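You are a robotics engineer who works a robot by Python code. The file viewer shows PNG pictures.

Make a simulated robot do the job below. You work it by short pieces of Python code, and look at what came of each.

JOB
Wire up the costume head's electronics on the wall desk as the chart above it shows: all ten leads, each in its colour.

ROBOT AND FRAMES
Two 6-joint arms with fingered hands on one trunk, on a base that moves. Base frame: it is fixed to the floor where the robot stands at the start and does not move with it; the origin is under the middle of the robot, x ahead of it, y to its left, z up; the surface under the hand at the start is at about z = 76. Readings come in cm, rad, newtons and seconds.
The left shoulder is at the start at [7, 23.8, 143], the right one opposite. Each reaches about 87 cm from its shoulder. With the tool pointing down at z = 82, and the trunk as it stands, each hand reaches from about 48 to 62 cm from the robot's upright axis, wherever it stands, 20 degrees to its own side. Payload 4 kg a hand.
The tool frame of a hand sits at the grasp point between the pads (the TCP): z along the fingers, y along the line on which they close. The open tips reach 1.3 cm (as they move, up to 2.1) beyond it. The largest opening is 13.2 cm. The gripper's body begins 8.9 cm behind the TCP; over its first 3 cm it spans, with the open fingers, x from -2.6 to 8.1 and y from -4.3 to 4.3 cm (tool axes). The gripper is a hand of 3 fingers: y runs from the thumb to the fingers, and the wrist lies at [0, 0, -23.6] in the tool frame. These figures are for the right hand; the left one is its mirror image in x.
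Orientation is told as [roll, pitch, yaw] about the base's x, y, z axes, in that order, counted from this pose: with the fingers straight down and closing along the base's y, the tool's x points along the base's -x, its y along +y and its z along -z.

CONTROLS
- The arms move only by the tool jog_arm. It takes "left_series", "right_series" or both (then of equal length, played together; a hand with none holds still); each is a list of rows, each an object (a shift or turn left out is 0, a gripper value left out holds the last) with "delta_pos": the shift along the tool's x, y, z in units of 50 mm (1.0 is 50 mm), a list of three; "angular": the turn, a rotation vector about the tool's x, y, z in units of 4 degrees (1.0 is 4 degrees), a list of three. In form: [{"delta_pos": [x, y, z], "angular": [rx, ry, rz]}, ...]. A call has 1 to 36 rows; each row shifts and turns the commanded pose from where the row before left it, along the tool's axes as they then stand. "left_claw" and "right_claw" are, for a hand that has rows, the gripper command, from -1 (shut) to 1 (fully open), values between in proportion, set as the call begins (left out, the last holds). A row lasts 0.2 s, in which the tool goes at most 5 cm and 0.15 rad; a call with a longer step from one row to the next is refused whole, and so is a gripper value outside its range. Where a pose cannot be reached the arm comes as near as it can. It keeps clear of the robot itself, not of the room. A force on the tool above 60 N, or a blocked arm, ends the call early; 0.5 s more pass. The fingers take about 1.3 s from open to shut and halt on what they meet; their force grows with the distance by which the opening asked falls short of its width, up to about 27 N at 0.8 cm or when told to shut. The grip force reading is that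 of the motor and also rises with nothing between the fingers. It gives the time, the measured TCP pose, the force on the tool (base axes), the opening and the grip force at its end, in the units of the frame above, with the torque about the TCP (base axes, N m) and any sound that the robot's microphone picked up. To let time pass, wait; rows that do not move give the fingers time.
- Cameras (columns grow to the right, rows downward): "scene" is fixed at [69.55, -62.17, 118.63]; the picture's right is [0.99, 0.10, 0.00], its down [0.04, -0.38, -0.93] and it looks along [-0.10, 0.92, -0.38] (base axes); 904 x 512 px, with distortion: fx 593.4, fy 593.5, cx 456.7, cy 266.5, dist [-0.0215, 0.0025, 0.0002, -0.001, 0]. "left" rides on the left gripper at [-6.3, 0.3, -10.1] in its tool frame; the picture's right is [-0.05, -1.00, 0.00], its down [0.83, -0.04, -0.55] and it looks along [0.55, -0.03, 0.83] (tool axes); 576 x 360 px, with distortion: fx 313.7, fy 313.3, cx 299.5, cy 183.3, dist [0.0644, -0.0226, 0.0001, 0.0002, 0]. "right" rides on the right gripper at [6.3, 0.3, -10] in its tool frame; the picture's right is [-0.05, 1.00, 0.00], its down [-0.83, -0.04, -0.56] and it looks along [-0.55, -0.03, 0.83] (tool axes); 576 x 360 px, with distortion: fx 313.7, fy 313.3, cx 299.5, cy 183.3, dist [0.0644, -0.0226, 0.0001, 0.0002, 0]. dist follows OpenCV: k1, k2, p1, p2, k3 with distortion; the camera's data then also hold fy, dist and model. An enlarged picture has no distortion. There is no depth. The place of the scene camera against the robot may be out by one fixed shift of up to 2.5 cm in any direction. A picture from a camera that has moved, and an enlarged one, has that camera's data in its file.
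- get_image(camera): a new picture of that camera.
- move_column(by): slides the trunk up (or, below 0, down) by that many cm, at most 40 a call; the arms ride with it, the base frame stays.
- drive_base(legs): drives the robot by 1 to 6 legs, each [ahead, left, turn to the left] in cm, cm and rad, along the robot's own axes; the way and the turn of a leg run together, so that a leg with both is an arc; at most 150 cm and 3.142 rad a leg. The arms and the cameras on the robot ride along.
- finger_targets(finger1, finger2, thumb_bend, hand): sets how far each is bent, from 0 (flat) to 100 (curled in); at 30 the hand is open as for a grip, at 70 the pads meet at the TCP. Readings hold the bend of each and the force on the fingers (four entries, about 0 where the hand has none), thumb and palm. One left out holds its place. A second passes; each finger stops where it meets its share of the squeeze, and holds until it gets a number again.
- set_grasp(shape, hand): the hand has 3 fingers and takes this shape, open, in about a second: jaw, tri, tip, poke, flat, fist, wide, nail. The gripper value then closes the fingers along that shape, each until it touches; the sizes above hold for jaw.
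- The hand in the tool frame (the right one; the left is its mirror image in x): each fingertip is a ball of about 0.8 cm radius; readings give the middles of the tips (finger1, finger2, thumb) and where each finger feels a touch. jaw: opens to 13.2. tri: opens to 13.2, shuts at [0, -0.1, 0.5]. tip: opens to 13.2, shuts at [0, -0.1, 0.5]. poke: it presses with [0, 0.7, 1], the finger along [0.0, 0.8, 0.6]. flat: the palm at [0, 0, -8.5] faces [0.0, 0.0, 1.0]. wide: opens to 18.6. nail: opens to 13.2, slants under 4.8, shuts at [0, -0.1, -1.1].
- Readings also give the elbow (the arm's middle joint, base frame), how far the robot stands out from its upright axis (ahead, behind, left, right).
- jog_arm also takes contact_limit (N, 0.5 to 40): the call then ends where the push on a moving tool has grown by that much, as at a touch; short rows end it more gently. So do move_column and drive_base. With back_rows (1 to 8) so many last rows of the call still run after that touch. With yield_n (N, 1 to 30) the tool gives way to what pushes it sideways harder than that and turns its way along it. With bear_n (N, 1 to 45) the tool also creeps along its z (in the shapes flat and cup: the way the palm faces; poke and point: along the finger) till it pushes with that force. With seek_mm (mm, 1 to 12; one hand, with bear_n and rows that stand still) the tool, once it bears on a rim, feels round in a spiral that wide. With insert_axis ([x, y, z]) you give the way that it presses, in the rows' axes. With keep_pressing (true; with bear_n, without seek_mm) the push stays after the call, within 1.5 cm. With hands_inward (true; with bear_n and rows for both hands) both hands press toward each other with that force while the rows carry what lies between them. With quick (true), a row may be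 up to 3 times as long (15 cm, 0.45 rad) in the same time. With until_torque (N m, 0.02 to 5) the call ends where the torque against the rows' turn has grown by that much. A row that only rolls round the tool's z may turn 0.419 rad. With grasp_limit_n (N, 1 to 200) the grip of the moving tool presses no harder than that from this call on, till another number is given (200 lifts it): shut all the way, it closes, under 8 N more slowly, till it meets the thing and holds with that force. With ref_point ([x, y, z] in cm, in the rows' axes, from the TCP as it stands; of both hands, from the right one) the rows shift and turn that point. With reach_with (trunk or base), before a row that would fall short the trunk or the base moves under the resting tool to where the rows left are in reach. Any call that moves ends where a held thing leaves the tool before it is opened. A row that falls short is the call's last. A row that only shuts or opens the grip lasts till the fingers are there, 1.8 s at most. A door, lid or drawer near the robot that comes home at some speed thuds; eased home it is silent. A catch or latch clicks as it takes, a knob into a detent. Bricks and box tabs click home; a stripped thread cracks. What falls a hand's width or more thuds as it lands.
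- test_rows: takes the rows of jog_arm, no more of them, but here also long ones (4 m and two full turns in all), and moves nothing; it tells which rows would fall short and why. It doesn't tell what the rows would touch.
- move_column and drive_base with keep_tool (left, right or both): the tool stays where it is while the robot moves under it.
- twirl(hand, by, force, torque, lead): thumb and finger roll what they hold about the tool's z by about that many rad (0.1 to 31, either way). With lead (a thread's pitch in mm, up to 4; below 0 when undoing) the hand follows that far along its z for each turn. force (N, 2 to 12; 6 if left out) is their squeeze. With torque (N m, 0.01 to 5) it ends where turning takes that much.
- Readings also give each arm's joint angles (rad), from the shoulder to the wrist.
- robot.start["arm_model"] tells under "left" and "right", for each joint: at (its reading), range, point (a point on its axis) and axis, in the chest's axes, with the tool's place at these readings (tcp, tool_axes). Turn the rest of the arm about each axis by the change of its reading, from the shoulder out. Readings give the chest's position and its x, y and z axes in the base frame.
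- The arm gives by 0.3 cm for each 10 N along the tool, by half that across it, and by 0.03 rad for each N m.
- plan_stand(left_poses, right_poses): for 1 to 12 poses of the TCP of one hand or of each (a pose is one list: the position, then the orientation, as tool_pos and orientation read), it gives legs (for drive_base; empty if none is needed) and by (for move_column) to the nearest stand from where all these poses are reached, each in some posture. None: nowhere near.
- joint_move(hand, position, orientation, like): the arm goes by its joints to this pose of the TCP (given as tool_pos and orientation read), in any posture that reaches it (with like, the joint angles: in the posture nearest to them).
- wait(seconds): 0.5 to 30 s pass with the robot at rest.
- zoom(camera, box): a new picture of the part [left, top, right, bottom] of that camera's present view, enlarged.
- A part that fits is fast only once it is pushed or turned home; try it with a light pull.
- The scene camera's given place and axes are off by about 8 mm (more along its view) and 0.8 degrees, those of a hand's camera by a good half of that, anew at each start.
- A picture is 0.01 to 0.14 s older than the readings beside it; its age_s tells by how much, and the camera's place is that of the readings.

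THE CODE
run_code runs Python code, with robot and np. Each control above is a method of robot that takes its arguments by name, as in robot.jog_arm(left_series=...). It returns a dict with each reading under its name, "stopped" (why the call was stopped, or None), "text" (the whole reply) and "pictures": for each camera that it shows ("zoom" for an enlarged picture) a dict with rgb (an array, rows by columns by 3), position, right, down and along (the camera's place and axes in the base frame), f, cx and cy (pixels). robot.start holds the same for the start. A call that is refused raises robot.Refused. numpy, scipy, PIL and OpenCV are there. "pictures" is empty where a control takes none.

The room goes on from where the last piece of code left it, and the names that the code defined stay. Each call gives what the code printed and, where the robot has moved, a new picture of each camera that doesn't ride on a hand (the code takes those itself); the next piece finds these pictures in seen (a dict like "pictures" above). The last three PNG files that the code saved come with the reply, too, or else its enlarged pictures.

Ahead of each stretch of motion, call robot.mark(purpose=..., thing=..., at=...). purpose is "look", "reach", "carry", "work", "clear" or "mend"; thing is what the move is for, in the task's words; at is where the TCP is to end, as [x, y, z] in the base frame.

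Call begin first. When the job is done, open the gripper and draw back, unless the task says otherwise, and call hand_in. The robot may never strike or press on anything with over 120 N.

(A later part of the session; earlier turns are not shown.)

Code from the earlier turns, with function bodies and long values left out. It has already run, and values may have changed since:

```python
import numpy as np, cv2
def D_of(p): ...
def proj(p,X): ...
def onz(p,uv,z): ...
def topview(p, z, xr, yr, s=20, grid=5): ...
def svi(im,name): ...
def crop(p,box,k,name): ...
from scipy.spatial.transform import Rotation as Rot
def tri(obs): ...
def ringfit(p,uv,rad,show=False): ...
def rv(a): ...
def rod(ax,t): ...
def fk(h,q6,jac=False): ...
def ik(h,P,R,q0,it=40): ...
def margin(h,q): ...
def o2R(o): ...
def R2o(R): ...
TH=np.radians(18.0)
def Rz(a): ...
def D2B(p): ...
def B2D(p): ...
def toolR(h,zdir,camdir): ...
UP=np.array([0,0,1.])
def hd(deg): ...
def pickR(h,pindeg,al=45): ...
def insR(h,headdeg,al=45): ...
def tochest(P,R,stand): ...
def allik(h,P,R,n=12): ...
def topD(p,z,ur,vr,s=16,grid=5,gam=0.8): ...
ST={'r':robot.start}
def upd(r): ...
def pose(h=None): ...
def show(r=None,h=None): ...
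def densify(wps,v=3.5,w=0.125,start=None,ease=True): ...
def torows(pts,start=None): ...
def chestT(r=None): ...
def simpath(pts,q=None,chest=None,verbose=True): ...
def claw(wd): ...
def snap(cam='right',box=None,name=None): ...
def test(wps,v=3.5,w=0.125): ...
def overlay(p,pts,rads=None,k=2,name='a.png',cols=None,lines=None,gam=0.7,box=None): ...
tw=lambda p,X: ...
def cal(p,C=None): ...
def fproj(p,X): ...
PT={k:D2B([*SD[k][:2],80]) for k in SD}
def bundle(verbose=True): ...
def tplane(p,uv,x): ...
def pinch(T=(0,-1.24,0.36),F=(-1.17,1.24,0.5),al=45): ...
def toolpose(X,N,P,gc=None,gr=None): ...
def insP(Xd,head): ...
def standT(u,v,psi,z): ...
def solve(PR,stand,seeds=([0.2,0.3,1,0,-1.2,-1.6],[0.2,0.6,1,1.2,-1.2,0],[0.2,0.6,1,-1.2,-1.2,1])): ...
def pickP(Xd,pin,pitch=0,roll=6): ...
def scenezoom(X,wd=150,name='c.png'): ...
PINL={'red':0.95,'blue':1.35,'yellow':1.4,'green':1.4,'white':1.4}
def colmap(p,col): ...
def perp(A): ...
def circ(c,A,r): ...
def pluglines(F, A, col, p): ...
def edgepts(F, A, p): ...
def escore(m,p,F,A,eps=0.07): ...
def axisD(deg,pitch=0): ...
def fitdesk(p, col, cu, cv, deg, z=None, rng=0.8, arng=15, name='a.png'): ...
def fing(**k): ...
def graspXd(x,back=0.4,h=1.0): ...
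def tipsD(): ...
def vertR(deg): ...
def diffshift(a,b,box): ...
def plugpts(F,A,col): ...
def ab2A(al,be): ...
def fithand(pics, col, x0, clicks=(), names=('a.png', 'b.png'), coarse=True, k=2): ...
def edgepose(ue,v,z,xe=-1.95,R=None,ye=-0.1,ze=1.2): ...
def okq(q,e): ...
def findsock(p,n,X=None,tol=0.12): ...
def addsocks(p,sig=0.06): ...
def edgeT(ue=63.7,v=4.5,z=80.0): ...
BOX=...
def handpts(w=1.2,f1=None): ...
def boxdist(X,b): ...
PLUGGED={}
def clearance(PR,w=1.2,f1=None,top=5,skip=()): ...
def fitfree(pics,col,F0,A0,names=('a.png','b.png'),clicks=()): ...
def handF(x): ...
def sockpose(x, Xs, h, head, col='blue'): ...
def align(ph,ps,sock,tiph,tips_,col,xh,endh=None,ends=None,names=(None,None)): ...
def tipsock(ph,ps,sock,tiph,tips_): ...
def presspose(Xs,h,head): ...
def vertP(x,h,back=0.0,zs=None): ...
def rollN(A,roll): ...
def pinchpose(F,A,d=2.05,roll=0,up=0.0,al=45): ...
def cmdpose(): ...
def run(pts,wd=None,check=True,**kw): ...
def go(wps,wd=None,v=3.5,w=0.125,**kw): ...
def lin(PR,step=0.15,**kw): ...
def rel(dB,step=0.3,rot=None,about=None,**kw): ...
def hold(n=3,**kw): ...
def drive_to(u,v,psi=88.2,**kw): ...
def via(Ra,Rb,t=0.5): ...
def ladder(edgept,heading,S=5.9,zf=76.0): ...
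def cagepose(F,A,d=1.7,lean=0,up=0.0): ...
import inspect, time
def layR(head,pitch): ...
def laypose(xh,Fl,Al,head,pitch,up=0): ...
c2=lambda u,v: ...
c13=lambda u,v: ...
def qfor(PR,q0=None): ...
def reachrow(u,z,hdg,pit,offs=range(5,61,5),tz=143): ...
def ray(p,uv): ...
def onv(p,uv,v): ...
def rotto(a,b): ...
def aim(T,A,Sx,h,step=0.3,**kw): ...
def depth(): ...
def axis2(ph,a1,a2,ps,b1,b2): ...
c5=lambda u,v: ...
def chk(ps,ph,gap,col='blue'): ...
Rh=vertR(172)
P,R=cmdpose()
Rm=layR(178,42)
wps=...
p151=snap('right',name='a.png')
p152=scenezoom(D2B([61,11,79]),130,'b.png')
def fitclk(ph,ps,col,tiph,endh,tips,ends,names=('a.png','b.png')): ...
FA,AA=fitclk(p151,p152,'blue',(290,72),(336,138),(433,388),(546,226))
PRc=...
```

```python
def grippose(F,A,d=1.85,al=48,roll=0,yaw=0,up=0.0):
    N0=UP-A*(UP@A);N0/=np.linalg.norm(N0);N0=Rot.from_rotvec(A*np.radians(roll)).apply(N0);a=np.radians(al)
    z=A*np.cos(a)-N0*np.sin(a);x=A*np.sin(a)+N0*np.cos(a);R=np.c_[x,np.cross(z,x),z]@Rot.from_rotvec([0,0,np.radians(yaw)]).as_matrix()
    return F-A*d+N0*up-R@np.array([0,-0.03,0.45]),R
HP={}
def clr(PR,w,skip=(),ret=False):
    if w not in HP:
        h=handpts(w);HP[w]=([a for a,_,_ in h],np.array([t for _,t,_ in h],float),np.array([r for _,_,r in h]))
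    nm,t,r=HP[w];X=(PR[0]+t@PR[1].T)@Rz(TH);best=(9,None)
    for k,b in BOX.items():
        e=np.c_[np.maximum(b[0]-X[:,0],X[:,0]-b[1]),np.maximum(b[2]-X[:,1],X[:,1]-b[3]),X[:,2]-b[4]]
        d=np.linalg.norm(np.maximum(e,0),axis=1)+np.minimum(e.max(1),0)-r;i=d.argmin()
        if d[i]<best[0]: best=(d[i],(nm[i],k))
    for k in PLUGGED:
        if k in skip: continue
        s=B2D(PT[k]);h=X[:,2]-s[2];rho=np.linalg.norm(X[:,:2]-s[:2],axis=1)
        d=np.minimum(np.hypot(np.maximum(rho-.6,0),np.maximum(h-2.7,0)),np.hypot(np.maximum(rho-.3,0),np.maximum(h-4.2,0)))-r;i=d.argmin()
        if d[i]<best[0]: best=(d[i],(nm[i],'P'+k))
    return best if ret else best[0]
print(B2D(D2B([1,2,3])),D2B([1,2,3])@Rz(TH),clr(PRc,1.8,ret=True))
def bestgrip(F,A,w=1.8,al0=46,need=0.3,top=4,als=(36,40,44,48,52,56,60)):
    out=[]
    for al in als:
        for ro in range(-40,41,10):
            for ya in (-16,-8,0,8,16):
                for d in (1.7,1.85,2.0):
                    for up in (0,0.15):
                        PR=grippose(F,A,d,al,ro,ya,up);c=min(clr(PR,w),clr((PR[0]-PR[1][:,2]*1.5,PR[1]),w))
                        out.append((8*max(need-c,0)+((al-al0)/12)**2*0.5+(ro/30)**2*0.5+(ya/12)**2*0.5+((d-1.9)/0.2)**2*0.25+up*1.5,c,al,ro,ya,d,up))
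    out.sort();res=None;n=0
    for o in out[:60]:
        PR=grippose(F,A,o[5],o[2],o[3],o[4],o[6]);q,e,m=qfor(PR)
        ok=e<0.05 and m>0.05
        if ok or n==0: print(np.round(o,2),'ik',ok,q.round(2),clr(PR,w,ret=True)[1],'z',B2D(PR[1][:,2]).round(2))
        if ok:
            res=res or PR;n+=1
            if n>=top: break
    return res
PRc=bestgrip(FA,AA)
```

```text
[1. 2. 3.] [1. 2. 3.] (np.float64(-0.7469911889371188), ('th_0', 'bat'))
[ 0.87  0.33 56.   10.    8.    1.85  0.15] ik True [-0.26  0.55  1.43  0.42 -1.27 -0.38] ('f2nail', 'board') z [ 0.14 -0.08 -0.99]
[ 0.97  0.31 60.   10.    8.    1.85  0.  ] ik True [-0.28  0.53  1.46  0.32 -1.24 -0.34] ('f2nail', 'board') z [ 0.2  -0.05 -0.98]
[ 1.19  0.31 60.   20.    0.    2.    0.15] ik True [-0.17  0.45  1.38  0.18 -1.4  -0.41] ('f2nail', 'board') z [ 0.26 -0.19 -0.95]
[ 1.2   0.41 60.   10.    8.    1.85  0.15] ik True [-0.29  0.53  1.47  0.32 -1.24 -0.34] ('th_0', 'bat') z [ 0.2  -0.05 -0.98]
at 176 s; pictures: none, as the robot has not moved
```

```python
robot.mark(purpose='reach',thing='other plug of the blue lead',at=PRc[0].tolist())
go([(PRc[0]-PRc[1][:,2]*3.2,PRc[1]),(PRc[0]-PRc[1][:,2]*1.5,PRc[1])],wd=1.8,v=1.5)
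lin(PRc,step=0.4,contact_limit=4)
p154=snap('right');p155=scenezoom(pose()[0],130,'c.png')
FA2,AA2=fitfree([p154,p155],'blue',FA,AA)
```

```text
t 177.6 stop None | D [61.76 11.67 79.85] o [-0.122, -0.098, 0.647] F [-0.1  0.4  0.6] w 1.8 gf 0.0 ff [0.0, 0.1, 0.1, 0.1, 0.0, 0.0] q [-0.28  0.58  1.49  0.45 -1.3  -0.36]
   lag [-0.12 -0.21 -0.19]
t 178.8 stop None | D [61.92 11.74 78.55] o [-0.122, -0.098, 0.647] F [ 0.4 -0.   0.7] w 1.8 gf 0.1 ff [0.0, 0.3, 0.0, 0.0, 0.1, 0.1] q [-0.26  0.56  1.43  0.43 -1.26 -0.39]
   lag [-0.17 -0.02 -0.01]
in hand [ 0.09 -0.14  0.74 55.75 -7.91] score [np.float64(0.61), np.float64(0.37)] click 0.0
   tip s 0.56 dist 2.01 [ 0.68  1.81 -0.56]
   tip s -1.39 dist 1.60 [-0.12  1.5   0.54]
   tip s -0.05 dist 1.75 [-0.04 -1.72 -0.36]
front [61.05 10.93 76.89] heading -145.9 down 37.9
at 179 s; pictures: scene, c.png, a.png, b.png
```

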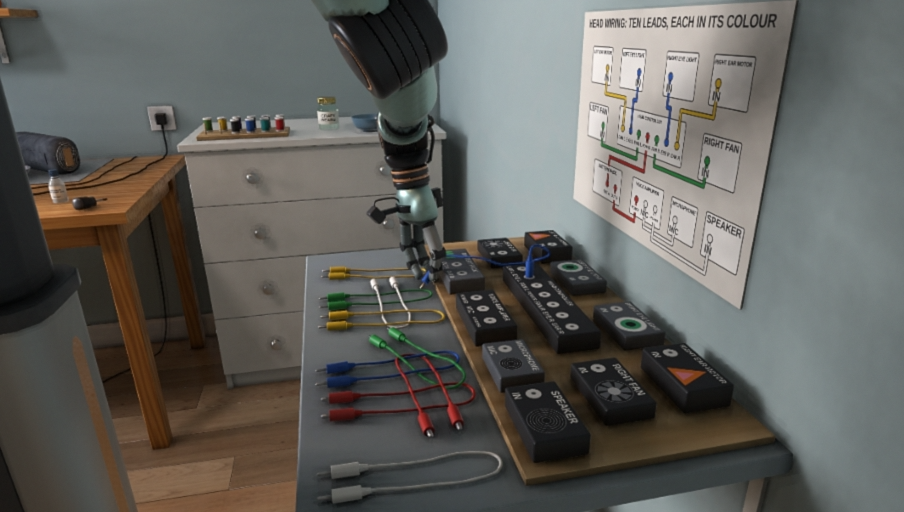

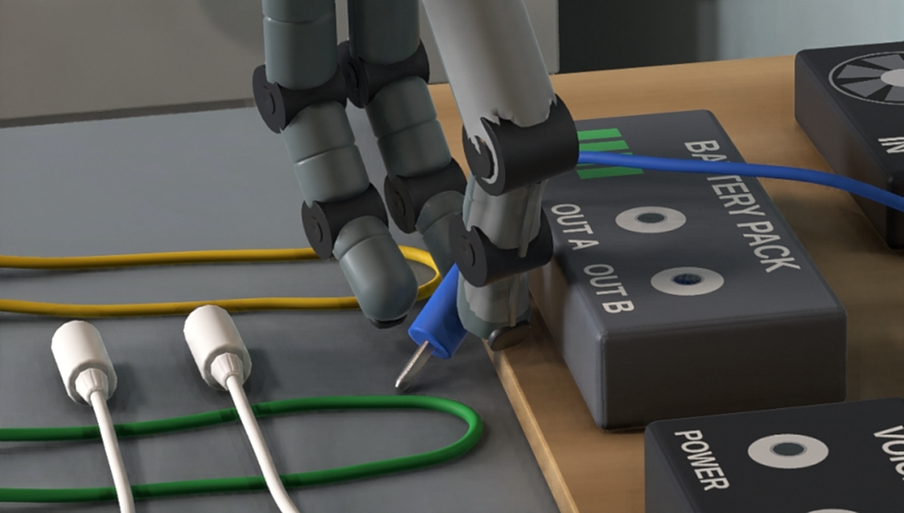

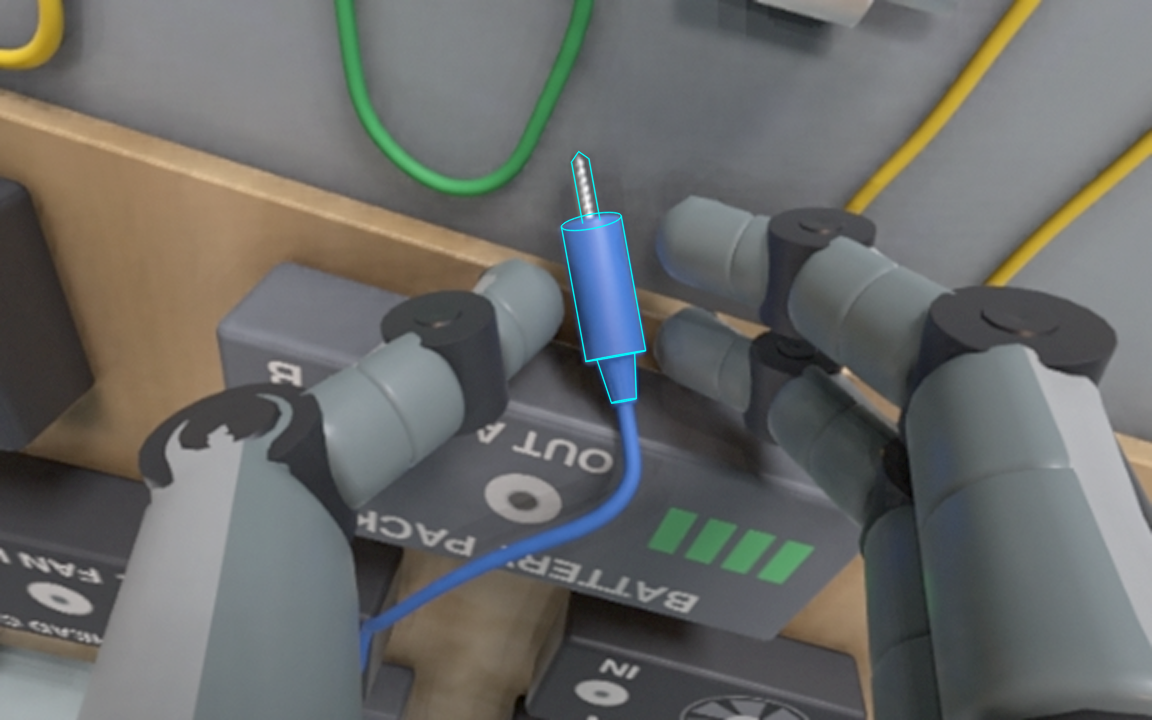

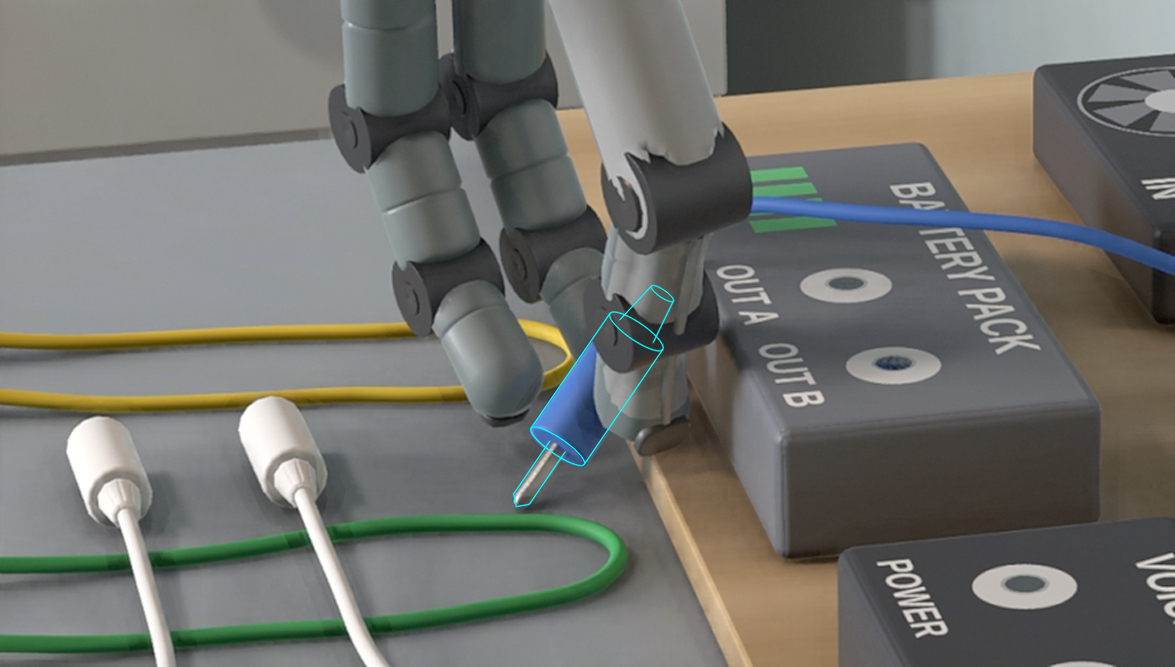

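```python
rel(-AA2*0.2,step=0.2)
hold(1,right_claw=-1,grasp_limit_n=5)
print(ST['r']['right_fingertips'],ST['r']['right_touch'])
robot.mark(purpose='carry',thing='blue lead plug to the left eye light',at=(PT['leye']+UP*4).tolist())
rel(UP*4+D2B([-0.3,0,0]),step=0.9,wd=0,grasp_limit_n=12)
print(ST['r']['right_fingertips'],ST['r']['right_touch'])
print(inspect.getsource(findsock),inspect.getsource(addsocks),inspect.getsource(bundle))
p156=snap('right',name='a.png');p157=scenezoom(pose()[0],130,'b.png');p158=scenezoom(PT['leye']+D2B([0,-5,0]),150,'c.png')
```

```text
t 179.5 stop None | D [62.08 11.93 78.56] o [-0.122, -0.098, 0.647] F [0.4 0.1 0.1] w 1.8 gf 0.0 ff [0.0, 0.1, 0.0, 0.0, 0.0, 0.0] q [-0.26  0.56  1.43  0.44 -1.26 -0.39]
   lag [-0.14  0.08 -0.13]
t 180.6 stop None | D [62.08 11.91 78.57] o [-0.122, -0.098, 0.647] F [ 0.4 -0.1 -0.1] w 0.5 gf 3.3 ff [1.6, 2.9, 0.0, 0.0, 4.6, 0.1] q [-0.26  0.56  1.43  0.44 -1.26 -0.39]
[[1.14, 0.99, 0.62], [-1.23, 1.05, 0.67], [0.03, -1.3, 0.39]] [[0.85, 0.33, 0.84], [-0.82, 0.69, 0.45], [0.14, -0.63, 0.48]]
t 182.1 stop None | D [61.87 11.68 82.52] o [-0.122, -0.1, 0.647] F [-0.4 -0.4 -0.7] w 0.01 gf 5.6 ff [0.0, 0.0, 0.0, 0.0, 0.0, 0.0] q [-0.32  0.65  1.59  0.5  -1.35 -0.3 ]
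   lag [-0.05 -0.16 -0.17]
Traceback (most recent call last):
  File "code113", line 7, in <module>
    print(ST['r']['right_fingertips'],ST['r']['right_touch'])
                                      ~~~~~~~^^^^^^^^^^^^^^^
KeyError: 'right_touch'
at 182 s; pictures: scene
```

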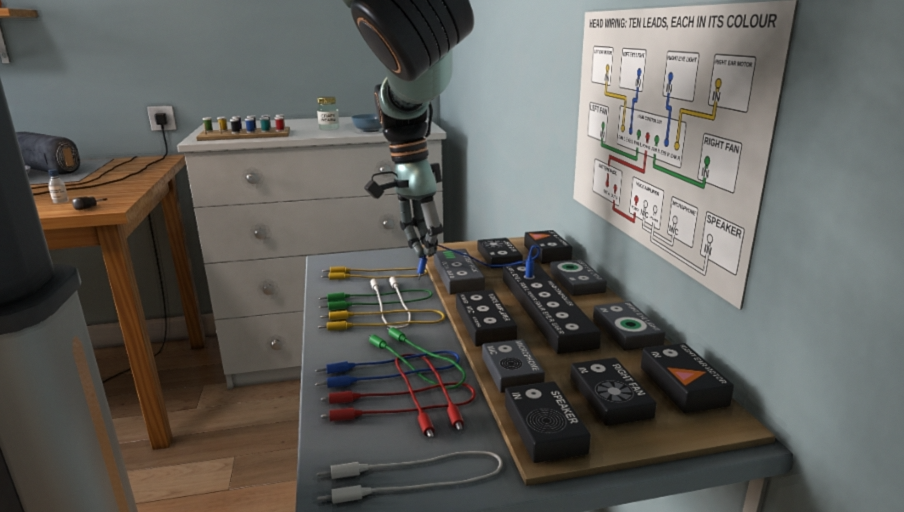

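```python
print(ST['r']['right_fingertips'])
p156=snap('right',name='a.png');p157=scenezoom(pose()[0]-UP*1.5,130,'b.png');p158=scenezoom(PT['leye']+D2B([0,-5,0]),150,'c.png')
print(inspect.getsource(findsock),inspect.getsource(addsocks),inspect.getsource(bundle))
```

```text
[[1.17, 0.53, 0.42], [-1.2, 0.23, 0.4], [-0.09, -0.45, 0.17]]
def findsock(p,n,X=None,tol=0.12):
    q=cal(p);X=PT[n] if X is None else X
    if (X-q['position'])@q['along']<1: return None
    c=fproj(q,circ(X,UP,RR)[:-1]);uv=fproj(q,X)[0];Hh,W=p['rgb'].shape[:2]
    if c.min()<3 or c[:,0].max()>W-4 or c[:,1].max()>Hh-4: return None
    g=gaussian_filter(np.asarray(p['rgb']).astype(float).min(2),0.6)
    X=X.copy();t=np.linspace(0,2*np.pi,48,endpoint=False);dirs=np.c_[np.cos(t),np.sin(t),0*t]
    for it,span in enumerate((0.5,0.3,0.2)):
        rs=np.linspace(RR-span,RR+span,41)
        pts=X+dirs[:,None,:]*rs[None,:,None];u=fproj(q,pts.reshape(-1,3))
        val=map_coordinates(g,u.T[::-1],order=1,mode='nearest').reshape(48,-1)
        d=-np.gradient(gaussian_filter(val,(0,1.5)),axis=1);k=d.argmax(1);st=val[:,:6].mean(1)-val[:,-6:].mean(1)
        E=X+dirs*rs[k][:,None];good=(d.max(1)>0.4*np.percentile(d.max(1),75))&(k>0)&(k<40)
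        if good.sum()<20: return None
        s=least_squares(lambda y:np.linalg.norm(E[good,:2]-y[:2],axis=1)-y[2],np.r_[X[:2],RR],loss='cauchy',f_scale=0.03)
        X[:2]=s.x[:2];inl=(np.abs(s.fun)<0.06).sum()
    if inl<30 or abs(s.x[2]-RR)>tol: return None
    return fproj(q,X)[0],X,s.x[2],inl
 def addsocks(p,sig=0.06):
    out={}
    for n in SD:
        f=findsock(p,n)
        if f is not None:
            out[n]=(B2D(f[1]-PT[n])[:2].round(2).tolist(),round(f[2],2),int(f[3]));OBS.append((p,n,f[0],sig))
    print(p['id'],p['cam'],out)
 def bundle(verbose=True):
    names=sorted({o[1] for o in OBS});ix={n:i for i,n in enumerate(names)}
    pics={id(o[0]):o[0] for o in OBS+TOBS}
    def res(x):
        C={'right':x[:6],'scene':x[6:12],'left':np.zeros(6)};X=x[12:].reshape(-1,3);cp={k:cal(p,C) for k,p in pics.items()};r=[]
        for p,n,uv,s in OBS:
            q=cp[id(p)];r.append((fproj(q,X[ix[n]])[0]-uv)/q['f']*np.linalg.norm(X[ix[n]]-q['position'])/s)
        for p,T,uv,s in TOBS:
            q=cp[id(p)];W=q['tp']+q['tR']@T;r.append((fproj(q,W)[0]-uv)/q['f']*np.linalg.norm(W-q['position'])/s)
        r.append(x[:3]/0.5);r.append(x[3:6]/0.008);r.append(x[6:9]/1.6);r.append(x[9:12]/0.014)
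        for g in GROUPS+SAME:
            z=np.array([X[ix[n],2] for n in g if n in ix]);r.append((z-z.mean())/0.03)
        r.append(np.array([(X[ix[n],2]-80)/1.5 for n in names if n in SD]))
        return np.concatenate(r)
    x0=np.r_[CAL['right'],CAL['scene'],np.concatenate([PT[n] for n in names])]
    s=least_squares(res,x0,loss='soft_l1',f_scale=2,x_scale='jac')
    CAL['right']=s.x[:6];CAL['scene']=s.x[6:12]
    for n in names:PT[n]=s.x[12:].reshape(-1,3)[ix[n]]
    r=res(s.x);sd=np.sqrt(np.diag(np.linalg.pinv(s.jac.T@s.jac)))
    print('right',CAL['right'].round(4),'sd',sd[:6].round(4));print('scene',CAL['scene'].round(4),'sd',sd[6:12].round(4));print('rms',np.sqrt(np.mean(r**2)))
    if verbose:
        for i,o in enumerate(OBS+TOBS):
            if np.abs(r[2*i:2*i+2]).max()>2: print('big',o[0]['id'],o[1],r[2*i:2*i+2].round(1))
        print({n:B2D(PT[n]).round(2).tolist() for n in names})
at 182 s; pictures: a.png, b.png, c.png
```

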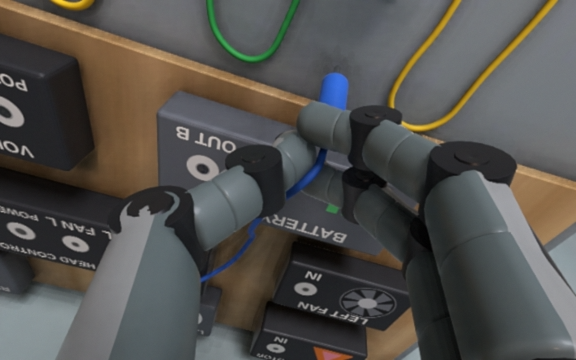

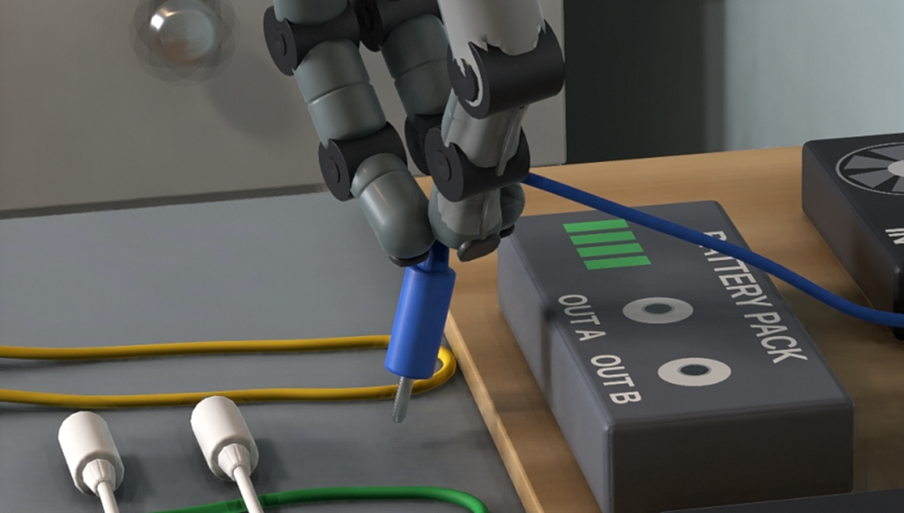

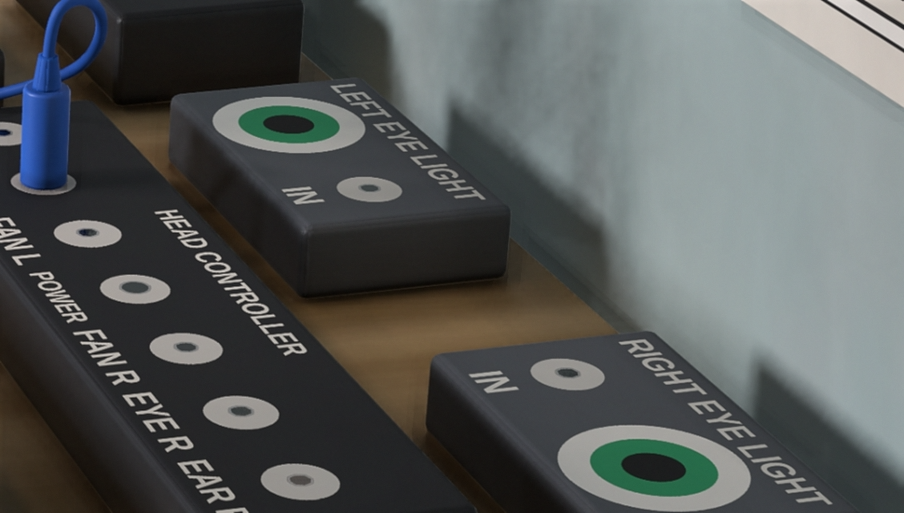

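```python
P,R=pose()
Ec=B2D(P+R@np.array([0,0.7,1.1]));print(Ec,tipsD())
tp=onv(p157,(398,421),12.3);F0=D2B(tp)-D2B([-0.15,0,-0.98])*1.4
FA,AA=fitfree([p156,p157],'blue',F0,D2B([-0.15,0.05,-0.98]),clicks=[(1,'tip',(398,421)),(1,'front',(410,367)),(1,'rear',(430,272)),(0,'front',(334,82))])
print(B2D(FA+AA*1.4),B2D(AA))
```

```text
[61.79621927 12.25196703 81.3488679 ] [[60.66 11.77 81.92]
 [62.98 12.26 82.22]
 [62.12 11.27 82.42]]
in hand [ 0.99  1.16  2.95 16.2  15.6 ] score [np.float64(0.14), np.float64(0.57)] click 0.106
   tip s -2.46 dist 0.88 [ 0.84  0.03 -0.25]
   tip s -3.20 dist 1.39 [-1.33 -0.07  0.41]
   tip s -3.29 dist 0.80 [-0.19 -0.73  0.27]
front [60.68 12.42 78.  ] heading 157.2 down 76.6
[60.38074123 12.54719247 76.6398768 ] [-0.21347649  0.08957462 -0.97283307]
at 182 s; pictures: a.png, b.png
```

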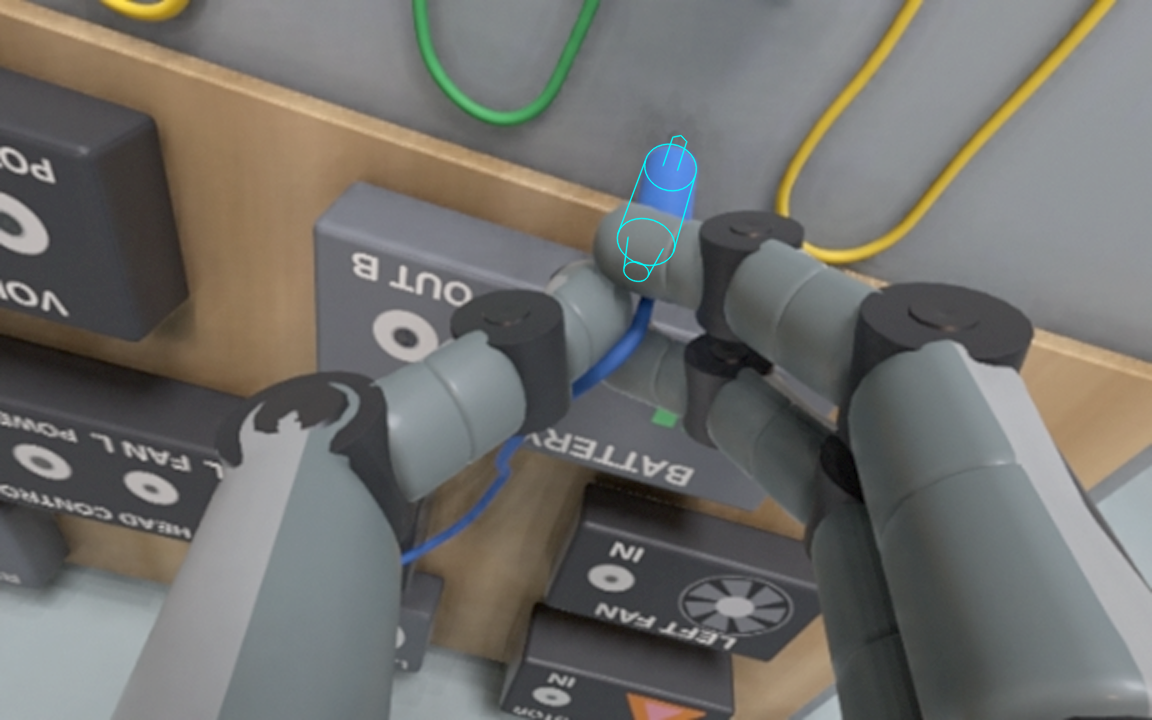

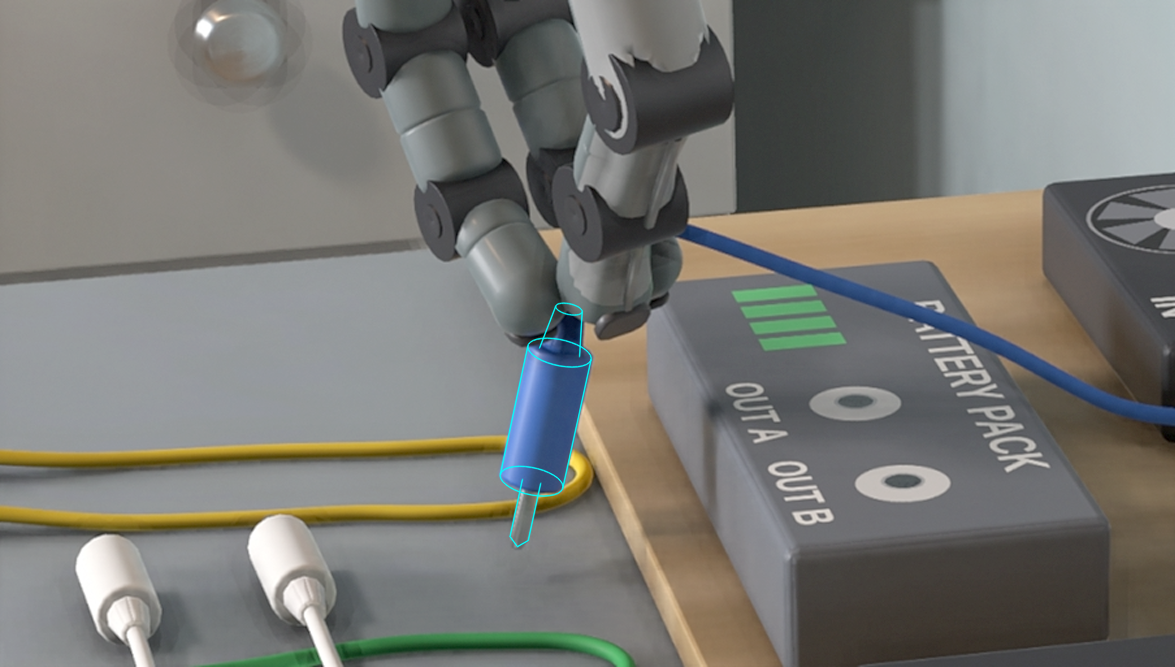

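```python
robot.mark(purpose='mend',thing='blue lead plug (slide the tips down the cord onto its body)',at=D2B([61.3,12.3,79.6]).tolist())
Tp=D2B([60.35,12.55,76.05]);Ap=axisD(180,75)
def cage2(Tp,Ap,d,R,col='blue',c=(0,0.25,0.45)): return Tp-Ap*(PINL[col]+d)-R@np.array(c),R
Rc_=layR(188,13)
PR1=cage2(Tp,Ap,3.55,Rc_,c=(0,0.5,0.45));print(B2D(PR1[0]),clr(cage2(Tp,Ap,1.8,Rc_),0.6,ret=True))
lin(PR1,step=0.35,contact_limit=2.5)
p159=snap('right',name='a.png');p160=scenezoom(pose()[0]-UP*1.5,110,'b.png')
```

```text
[61.60049799 12.04077775 81.26979937] (np.float64(0.9210730244273122), ('f2_0', 'bat'))
t 184.0 stop stopped in row 5 (right hand): the held thing left the tool; the commanded pose is now the measured one | D [61.51 11.97 81.28] o [0.0, -0.218, 0.457] F [-0.1 -0.5  1.3] w 0.01 gf 7.7 ff [0.0, 0.0, 0.0, 0.0, 0.0, 0.1] q [-0.39  0.59  1.63  0.35 -1.21 -0.06]
   >> stopped in row 5 (right hand): the held thing left the tool; the commanded pose is now the measured one
at 184 s; pictures: scene, a.png, b.png
```

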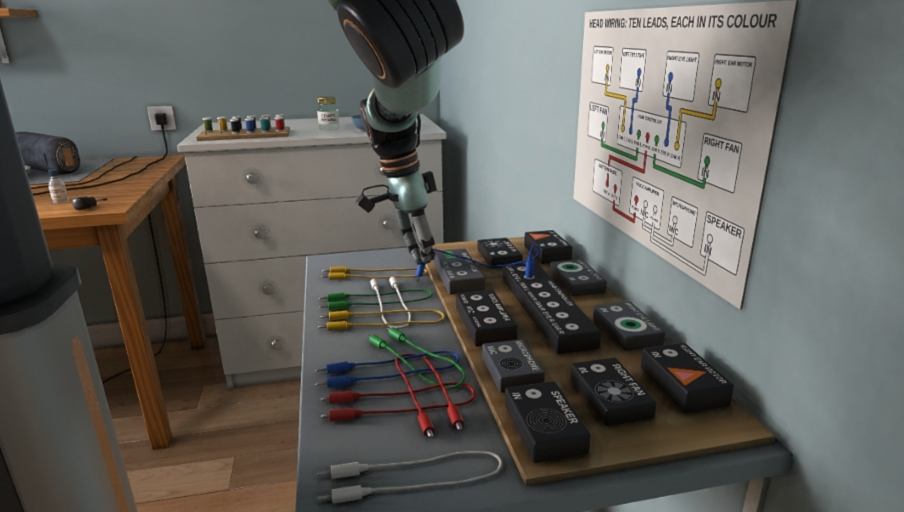

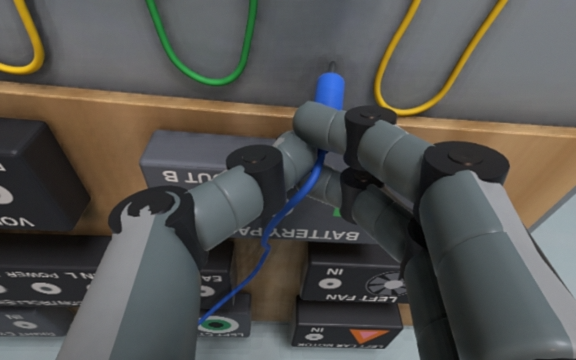

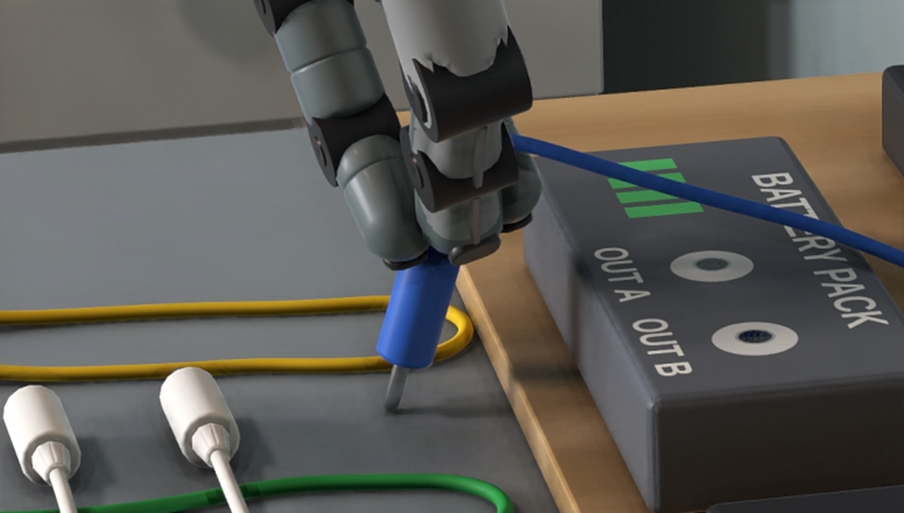

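```python
Tp,_=tri([(cal(p159),(332,62)),(cal(p160),(391,412))]);print(B2D(Tp))
P,R=pose();Ap=Tp-(P+R@np.array([0,0.45,0.45]));print(np.linalg.norm(Ap));Ap/=np.linalg.norm(Ap);print(B2D(Ap),R.T@Ap)
Tp=Tp+UP*(76.03-Tp[2])
Rc2=Rot.from_rotvec(R[:,0]*-0.0).as_matrix()@R
# roll the hand half way to the plug's sideways lean
be=np.arcsin((R.T@Ap)[1]);Rc2=R@Rot.from_rotvec([-be*0.7,0,0]).as_matrix();print(np.degrees(be),Rc2.T@Ap)
PR2=cage2(Tp,Ap,1.75,Rc2,c=(0,0.2,0.45));print(B2D(PR2[0]),clr(PR2,0.6,ret=True))
hold(1,right_claw=claw(0.62))
lin(PR2,step=0.3,contact_limit=3)
print(ST['r']['right_fingertips'],ST['r'].get('right_touch'))
p161=snap('right',name='a.png');p162=scenezoom(pose()[0]-UP*1.0,110,'b.png')
```

```text
[60.2433117  13.35147679 75.96811463]
5.126342626857315
[-0.25317963  0.18019256 -0.95048972] [0.42519506 0.21439892 0.87934195]
12.380265506765555 [0.42519506 0.07945415 0.90160756]
[60.98984342 12.50828424 79.42895372] (np.float64(1.0956849114159979), ('f2_0', 'bat'))
t 185.1 stop None | D [61.46 12.13 81.25] o [0.002, -0.218, 0.457] F [ 0.9 -0.5  2.5] w 0.6 gf 0.0 ff [3.1, 0.0, 0.0, 0.0, 0.0, 0.0] q [-0.39  0.6   1.64  0.35 -1.21 -0.06]
t 186.2 stop stopped in row 3 (right hand): the force on the tool changed by as much as was asked; the commanded pose now lies on the row's line, as far along as the tool got | D [61.41 12.18 81.18] o [0.029, -0.214, 0.462] F [-0.3  0.9  0.3] w 0.54 gf 0.0 ff [0.0, 0.1, 0.0, 0.0, 0.0, 0.1] q [-0.41  0.61  1.64  0.36 -1.17 -0.05]
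[[1.2, 1.44, 0.71], [-1.21, 0.88, 0.45], [0.07, -1.18, 0.47]] None
at 187 s; pictures: scene, a.png, b.png
```

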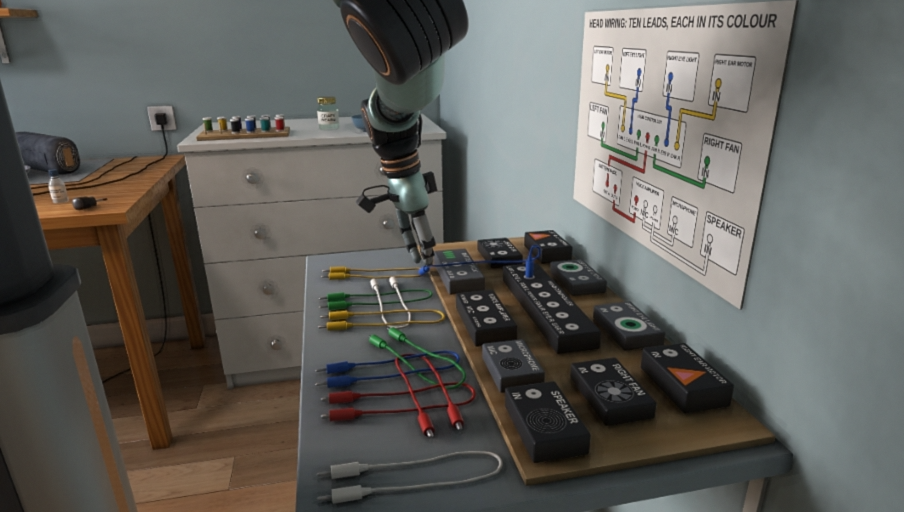

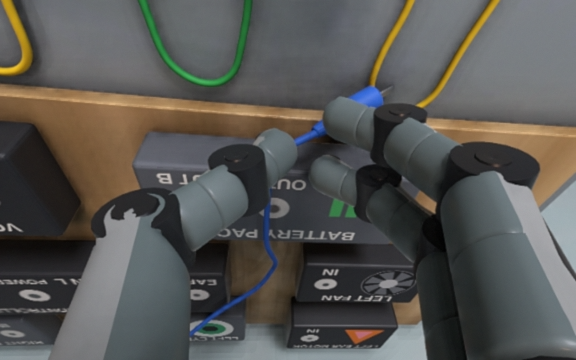

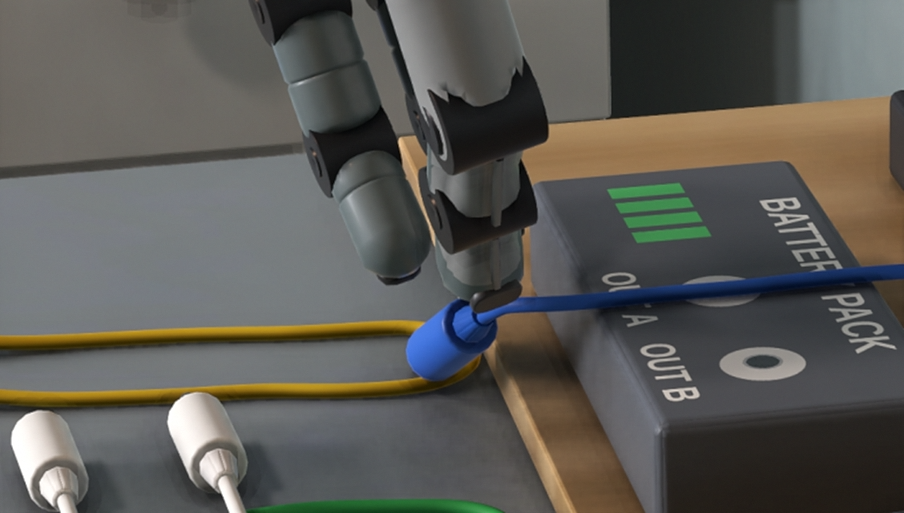

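```python
time.sleep(1.0)
p161=snap('right');p162=scenezoom(D2B([61.5,15,78]),110,None)
Tq=onz(cal(p161),(392,87),76.1)[0];print(B2D(Tq))
E,_=tri([(cal(p161),(315,133)),(cal(p162),fproj(cal(p162),onv_(0) if False else D2B([61.7,13.5,78.4]))[0])]);print(B2D(E))
A0=(Tq-E)/np.linalg.norm(Tq-E)
FA,AA=fitfree([p161,p162],'blue',Tq-A0*1.4,A0,clicks=[(0,'tip',(392,87))])
print(B2D(FA+AA*1.4))
```

```text
[61.12665768 16.72668878 76.1       ]
[61.78309231 12.76478545 78.87682363]
in hand [-0.11  2.41  3.95 24.31 50.45] score [np.float64(0.07), np.float64(0.38)] click 0.003
   tip s -2.28 dist 2.82 [ 1.91  0.79 -1.92]
   tip s -3.50 dist 1.89 [-0.19  1.17 -1.47]
   tip s -4.74 dist 1.60 [ 1.42  0.07 -0.73]
front [61.66 15.8  76.61] heading 108.4 down 36.9
[61.30381557 16.8637792  75.76528815]
at 187 s; pictures: z.png, a.png, b.png
```

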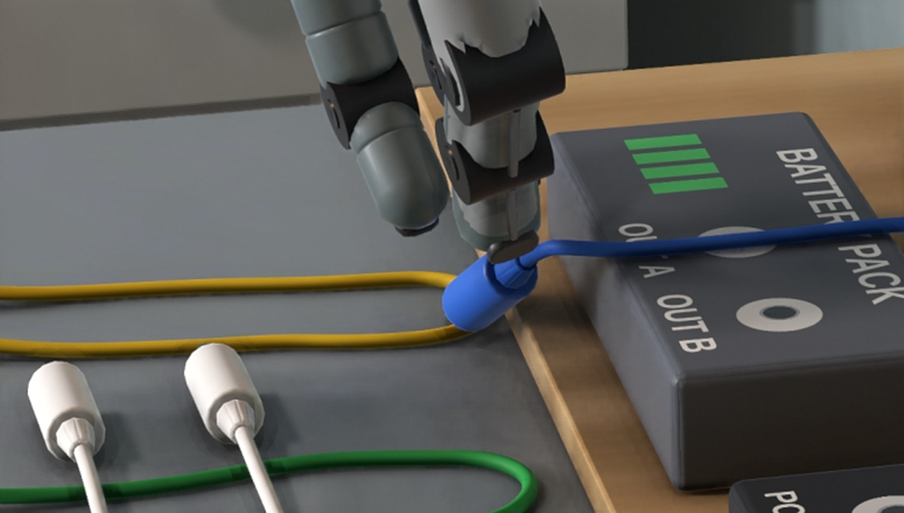

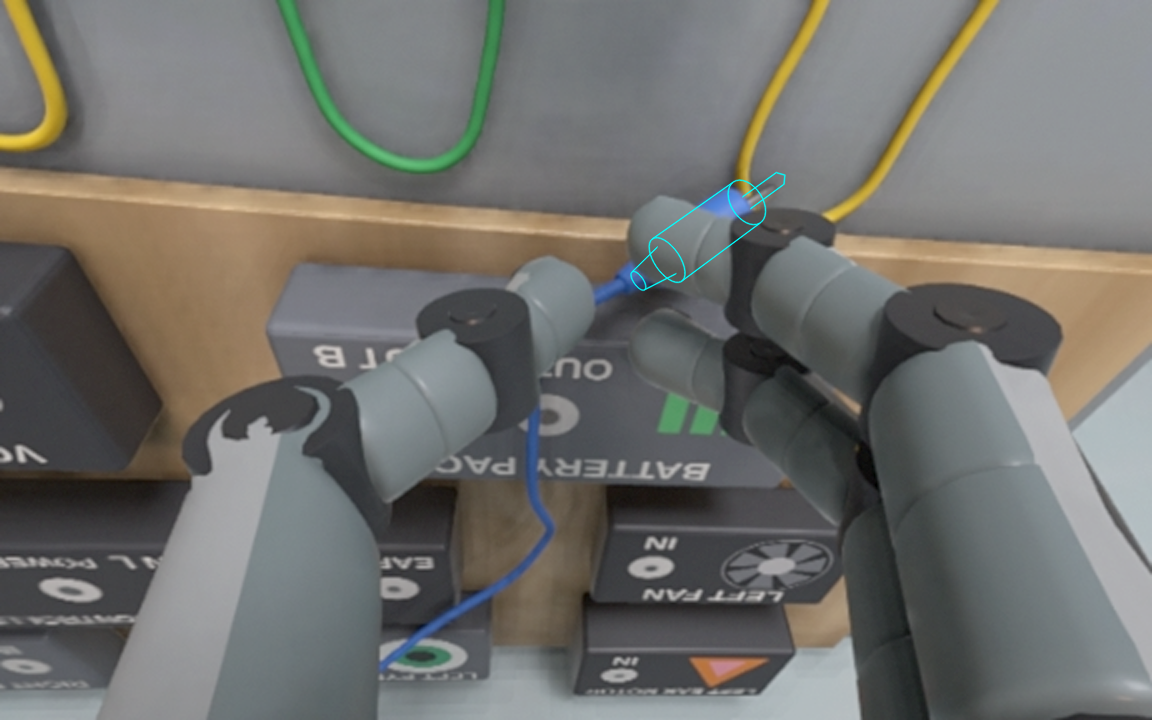

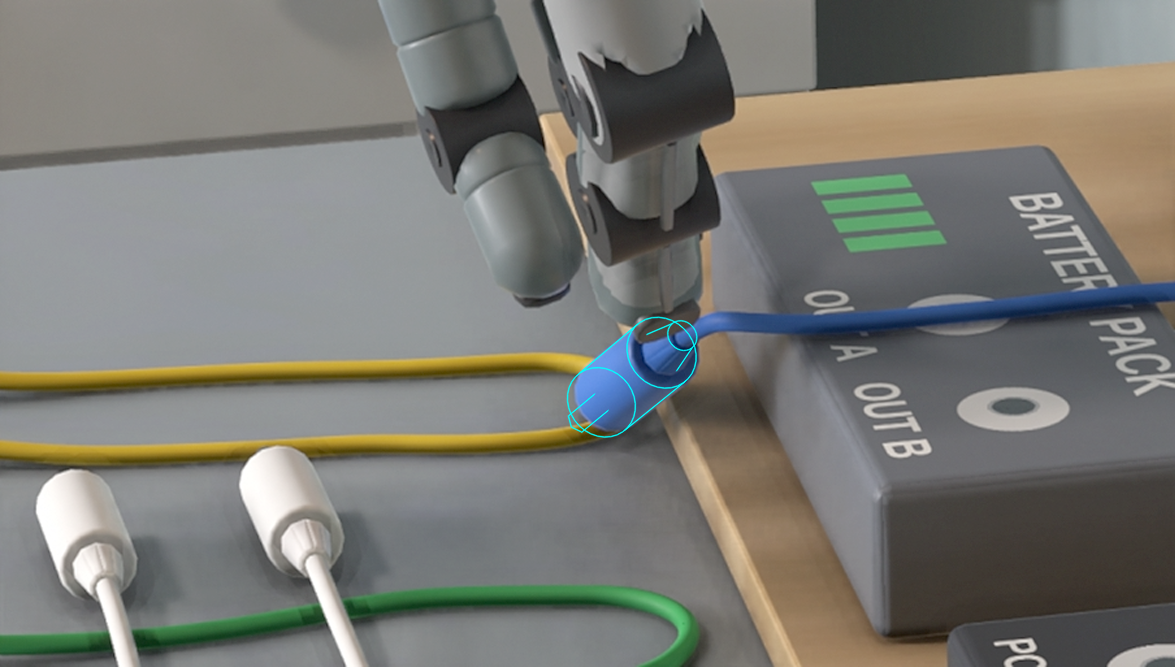

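```python
Rp=vertR(180)
robot.mark(purpose='mend',thing='blue lead plug (swing it away from the battery wall)',at=D2B([59.2,11.5,78.4]).tolist())
go([(D2B([61.6,12.4,81.9]),via(pose()[1],Rp,0.6)),(D2B([61.75,12.85,81.6]),Rp)],wd=5.0,v=0.6)
t=np.array(ST['r']['right_fingertips']);print(t,tipsD())
f2at=lambda X:(D2B(X)-Rp@t[1],Rp)
lin(f2at([62.95,16.15,77.8]),step=0.5,contact_limit=3);print(tipsD())
p163=snap('right',name='c.png')
go([f2at([62.0,15.85,77.7]),f2at([61.1,15.4,77.55]),f2at([60.3,14.7,77.55])],v=0.45,contact_limit=4);print(tipsD())
p164=snap('right',name='a.png');p165=scenezoom(D2B([60.5,14,78]),110,'b.png')
```

```text
t 188.9 stop None | D [61.69 12.77 81.59] o [0.012, 0.002, 0.316] F [0.7 0.1 0.3] w 4.97 gf 0.2 ff [0.0, 0.1, 0.0, 0.1, 0.0, 0.1] q [-0.35  0.72  1.53  0.73 -1.18 -0.06]
   lag [-0.06 -0.08 -0.01]
[[ 1.18  3.3   0.57]
 [-1.14  3.3   0.49]
 [ 0.06 -3.42  0.33]] [[60.5  16.08 81.06]
 [62.82 16.08 81.14]
 [61.63  9.36 81.22]]
t 190.7 stop None | D [61.79 12.72 78.37] o [0.013, 0.004, 0.317] F [ 0.   0.4 -0.2] w 4.97 gf 0.1 ff [0.1, 0.0, 0.1, 0.1, 0.0, 0.0] q [-0.29  0.63  1.39  0.68 -1.13 -0.15]
   lag [-0.02 -0.13  0.08]
[[60.6  16.02 77.85]
 [62.92 16.03 77.92]
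 [61.74  9.3  78.  ]]
t 193.2 stop None | D [59.18 11.24 77.96] o [0.011, 0.002, 0.316] F [-0.  -0.1  0. ] w 4.96 gf 0.0 ff [0.1, 0.1, 0.0, 0.1, 0.1, 0.1] q [-0.35  0.6   1.48  0.62 -1.13 -0.09]
   lag [ 0.02 -0.16 -0.08]
[[57.99 14.55 77.43]
 [60.31 14.55 77.5 ]
 [59.13  7.83 77.59]]
at 193 s; pictures: scene, c.png, a.png, b.png
```

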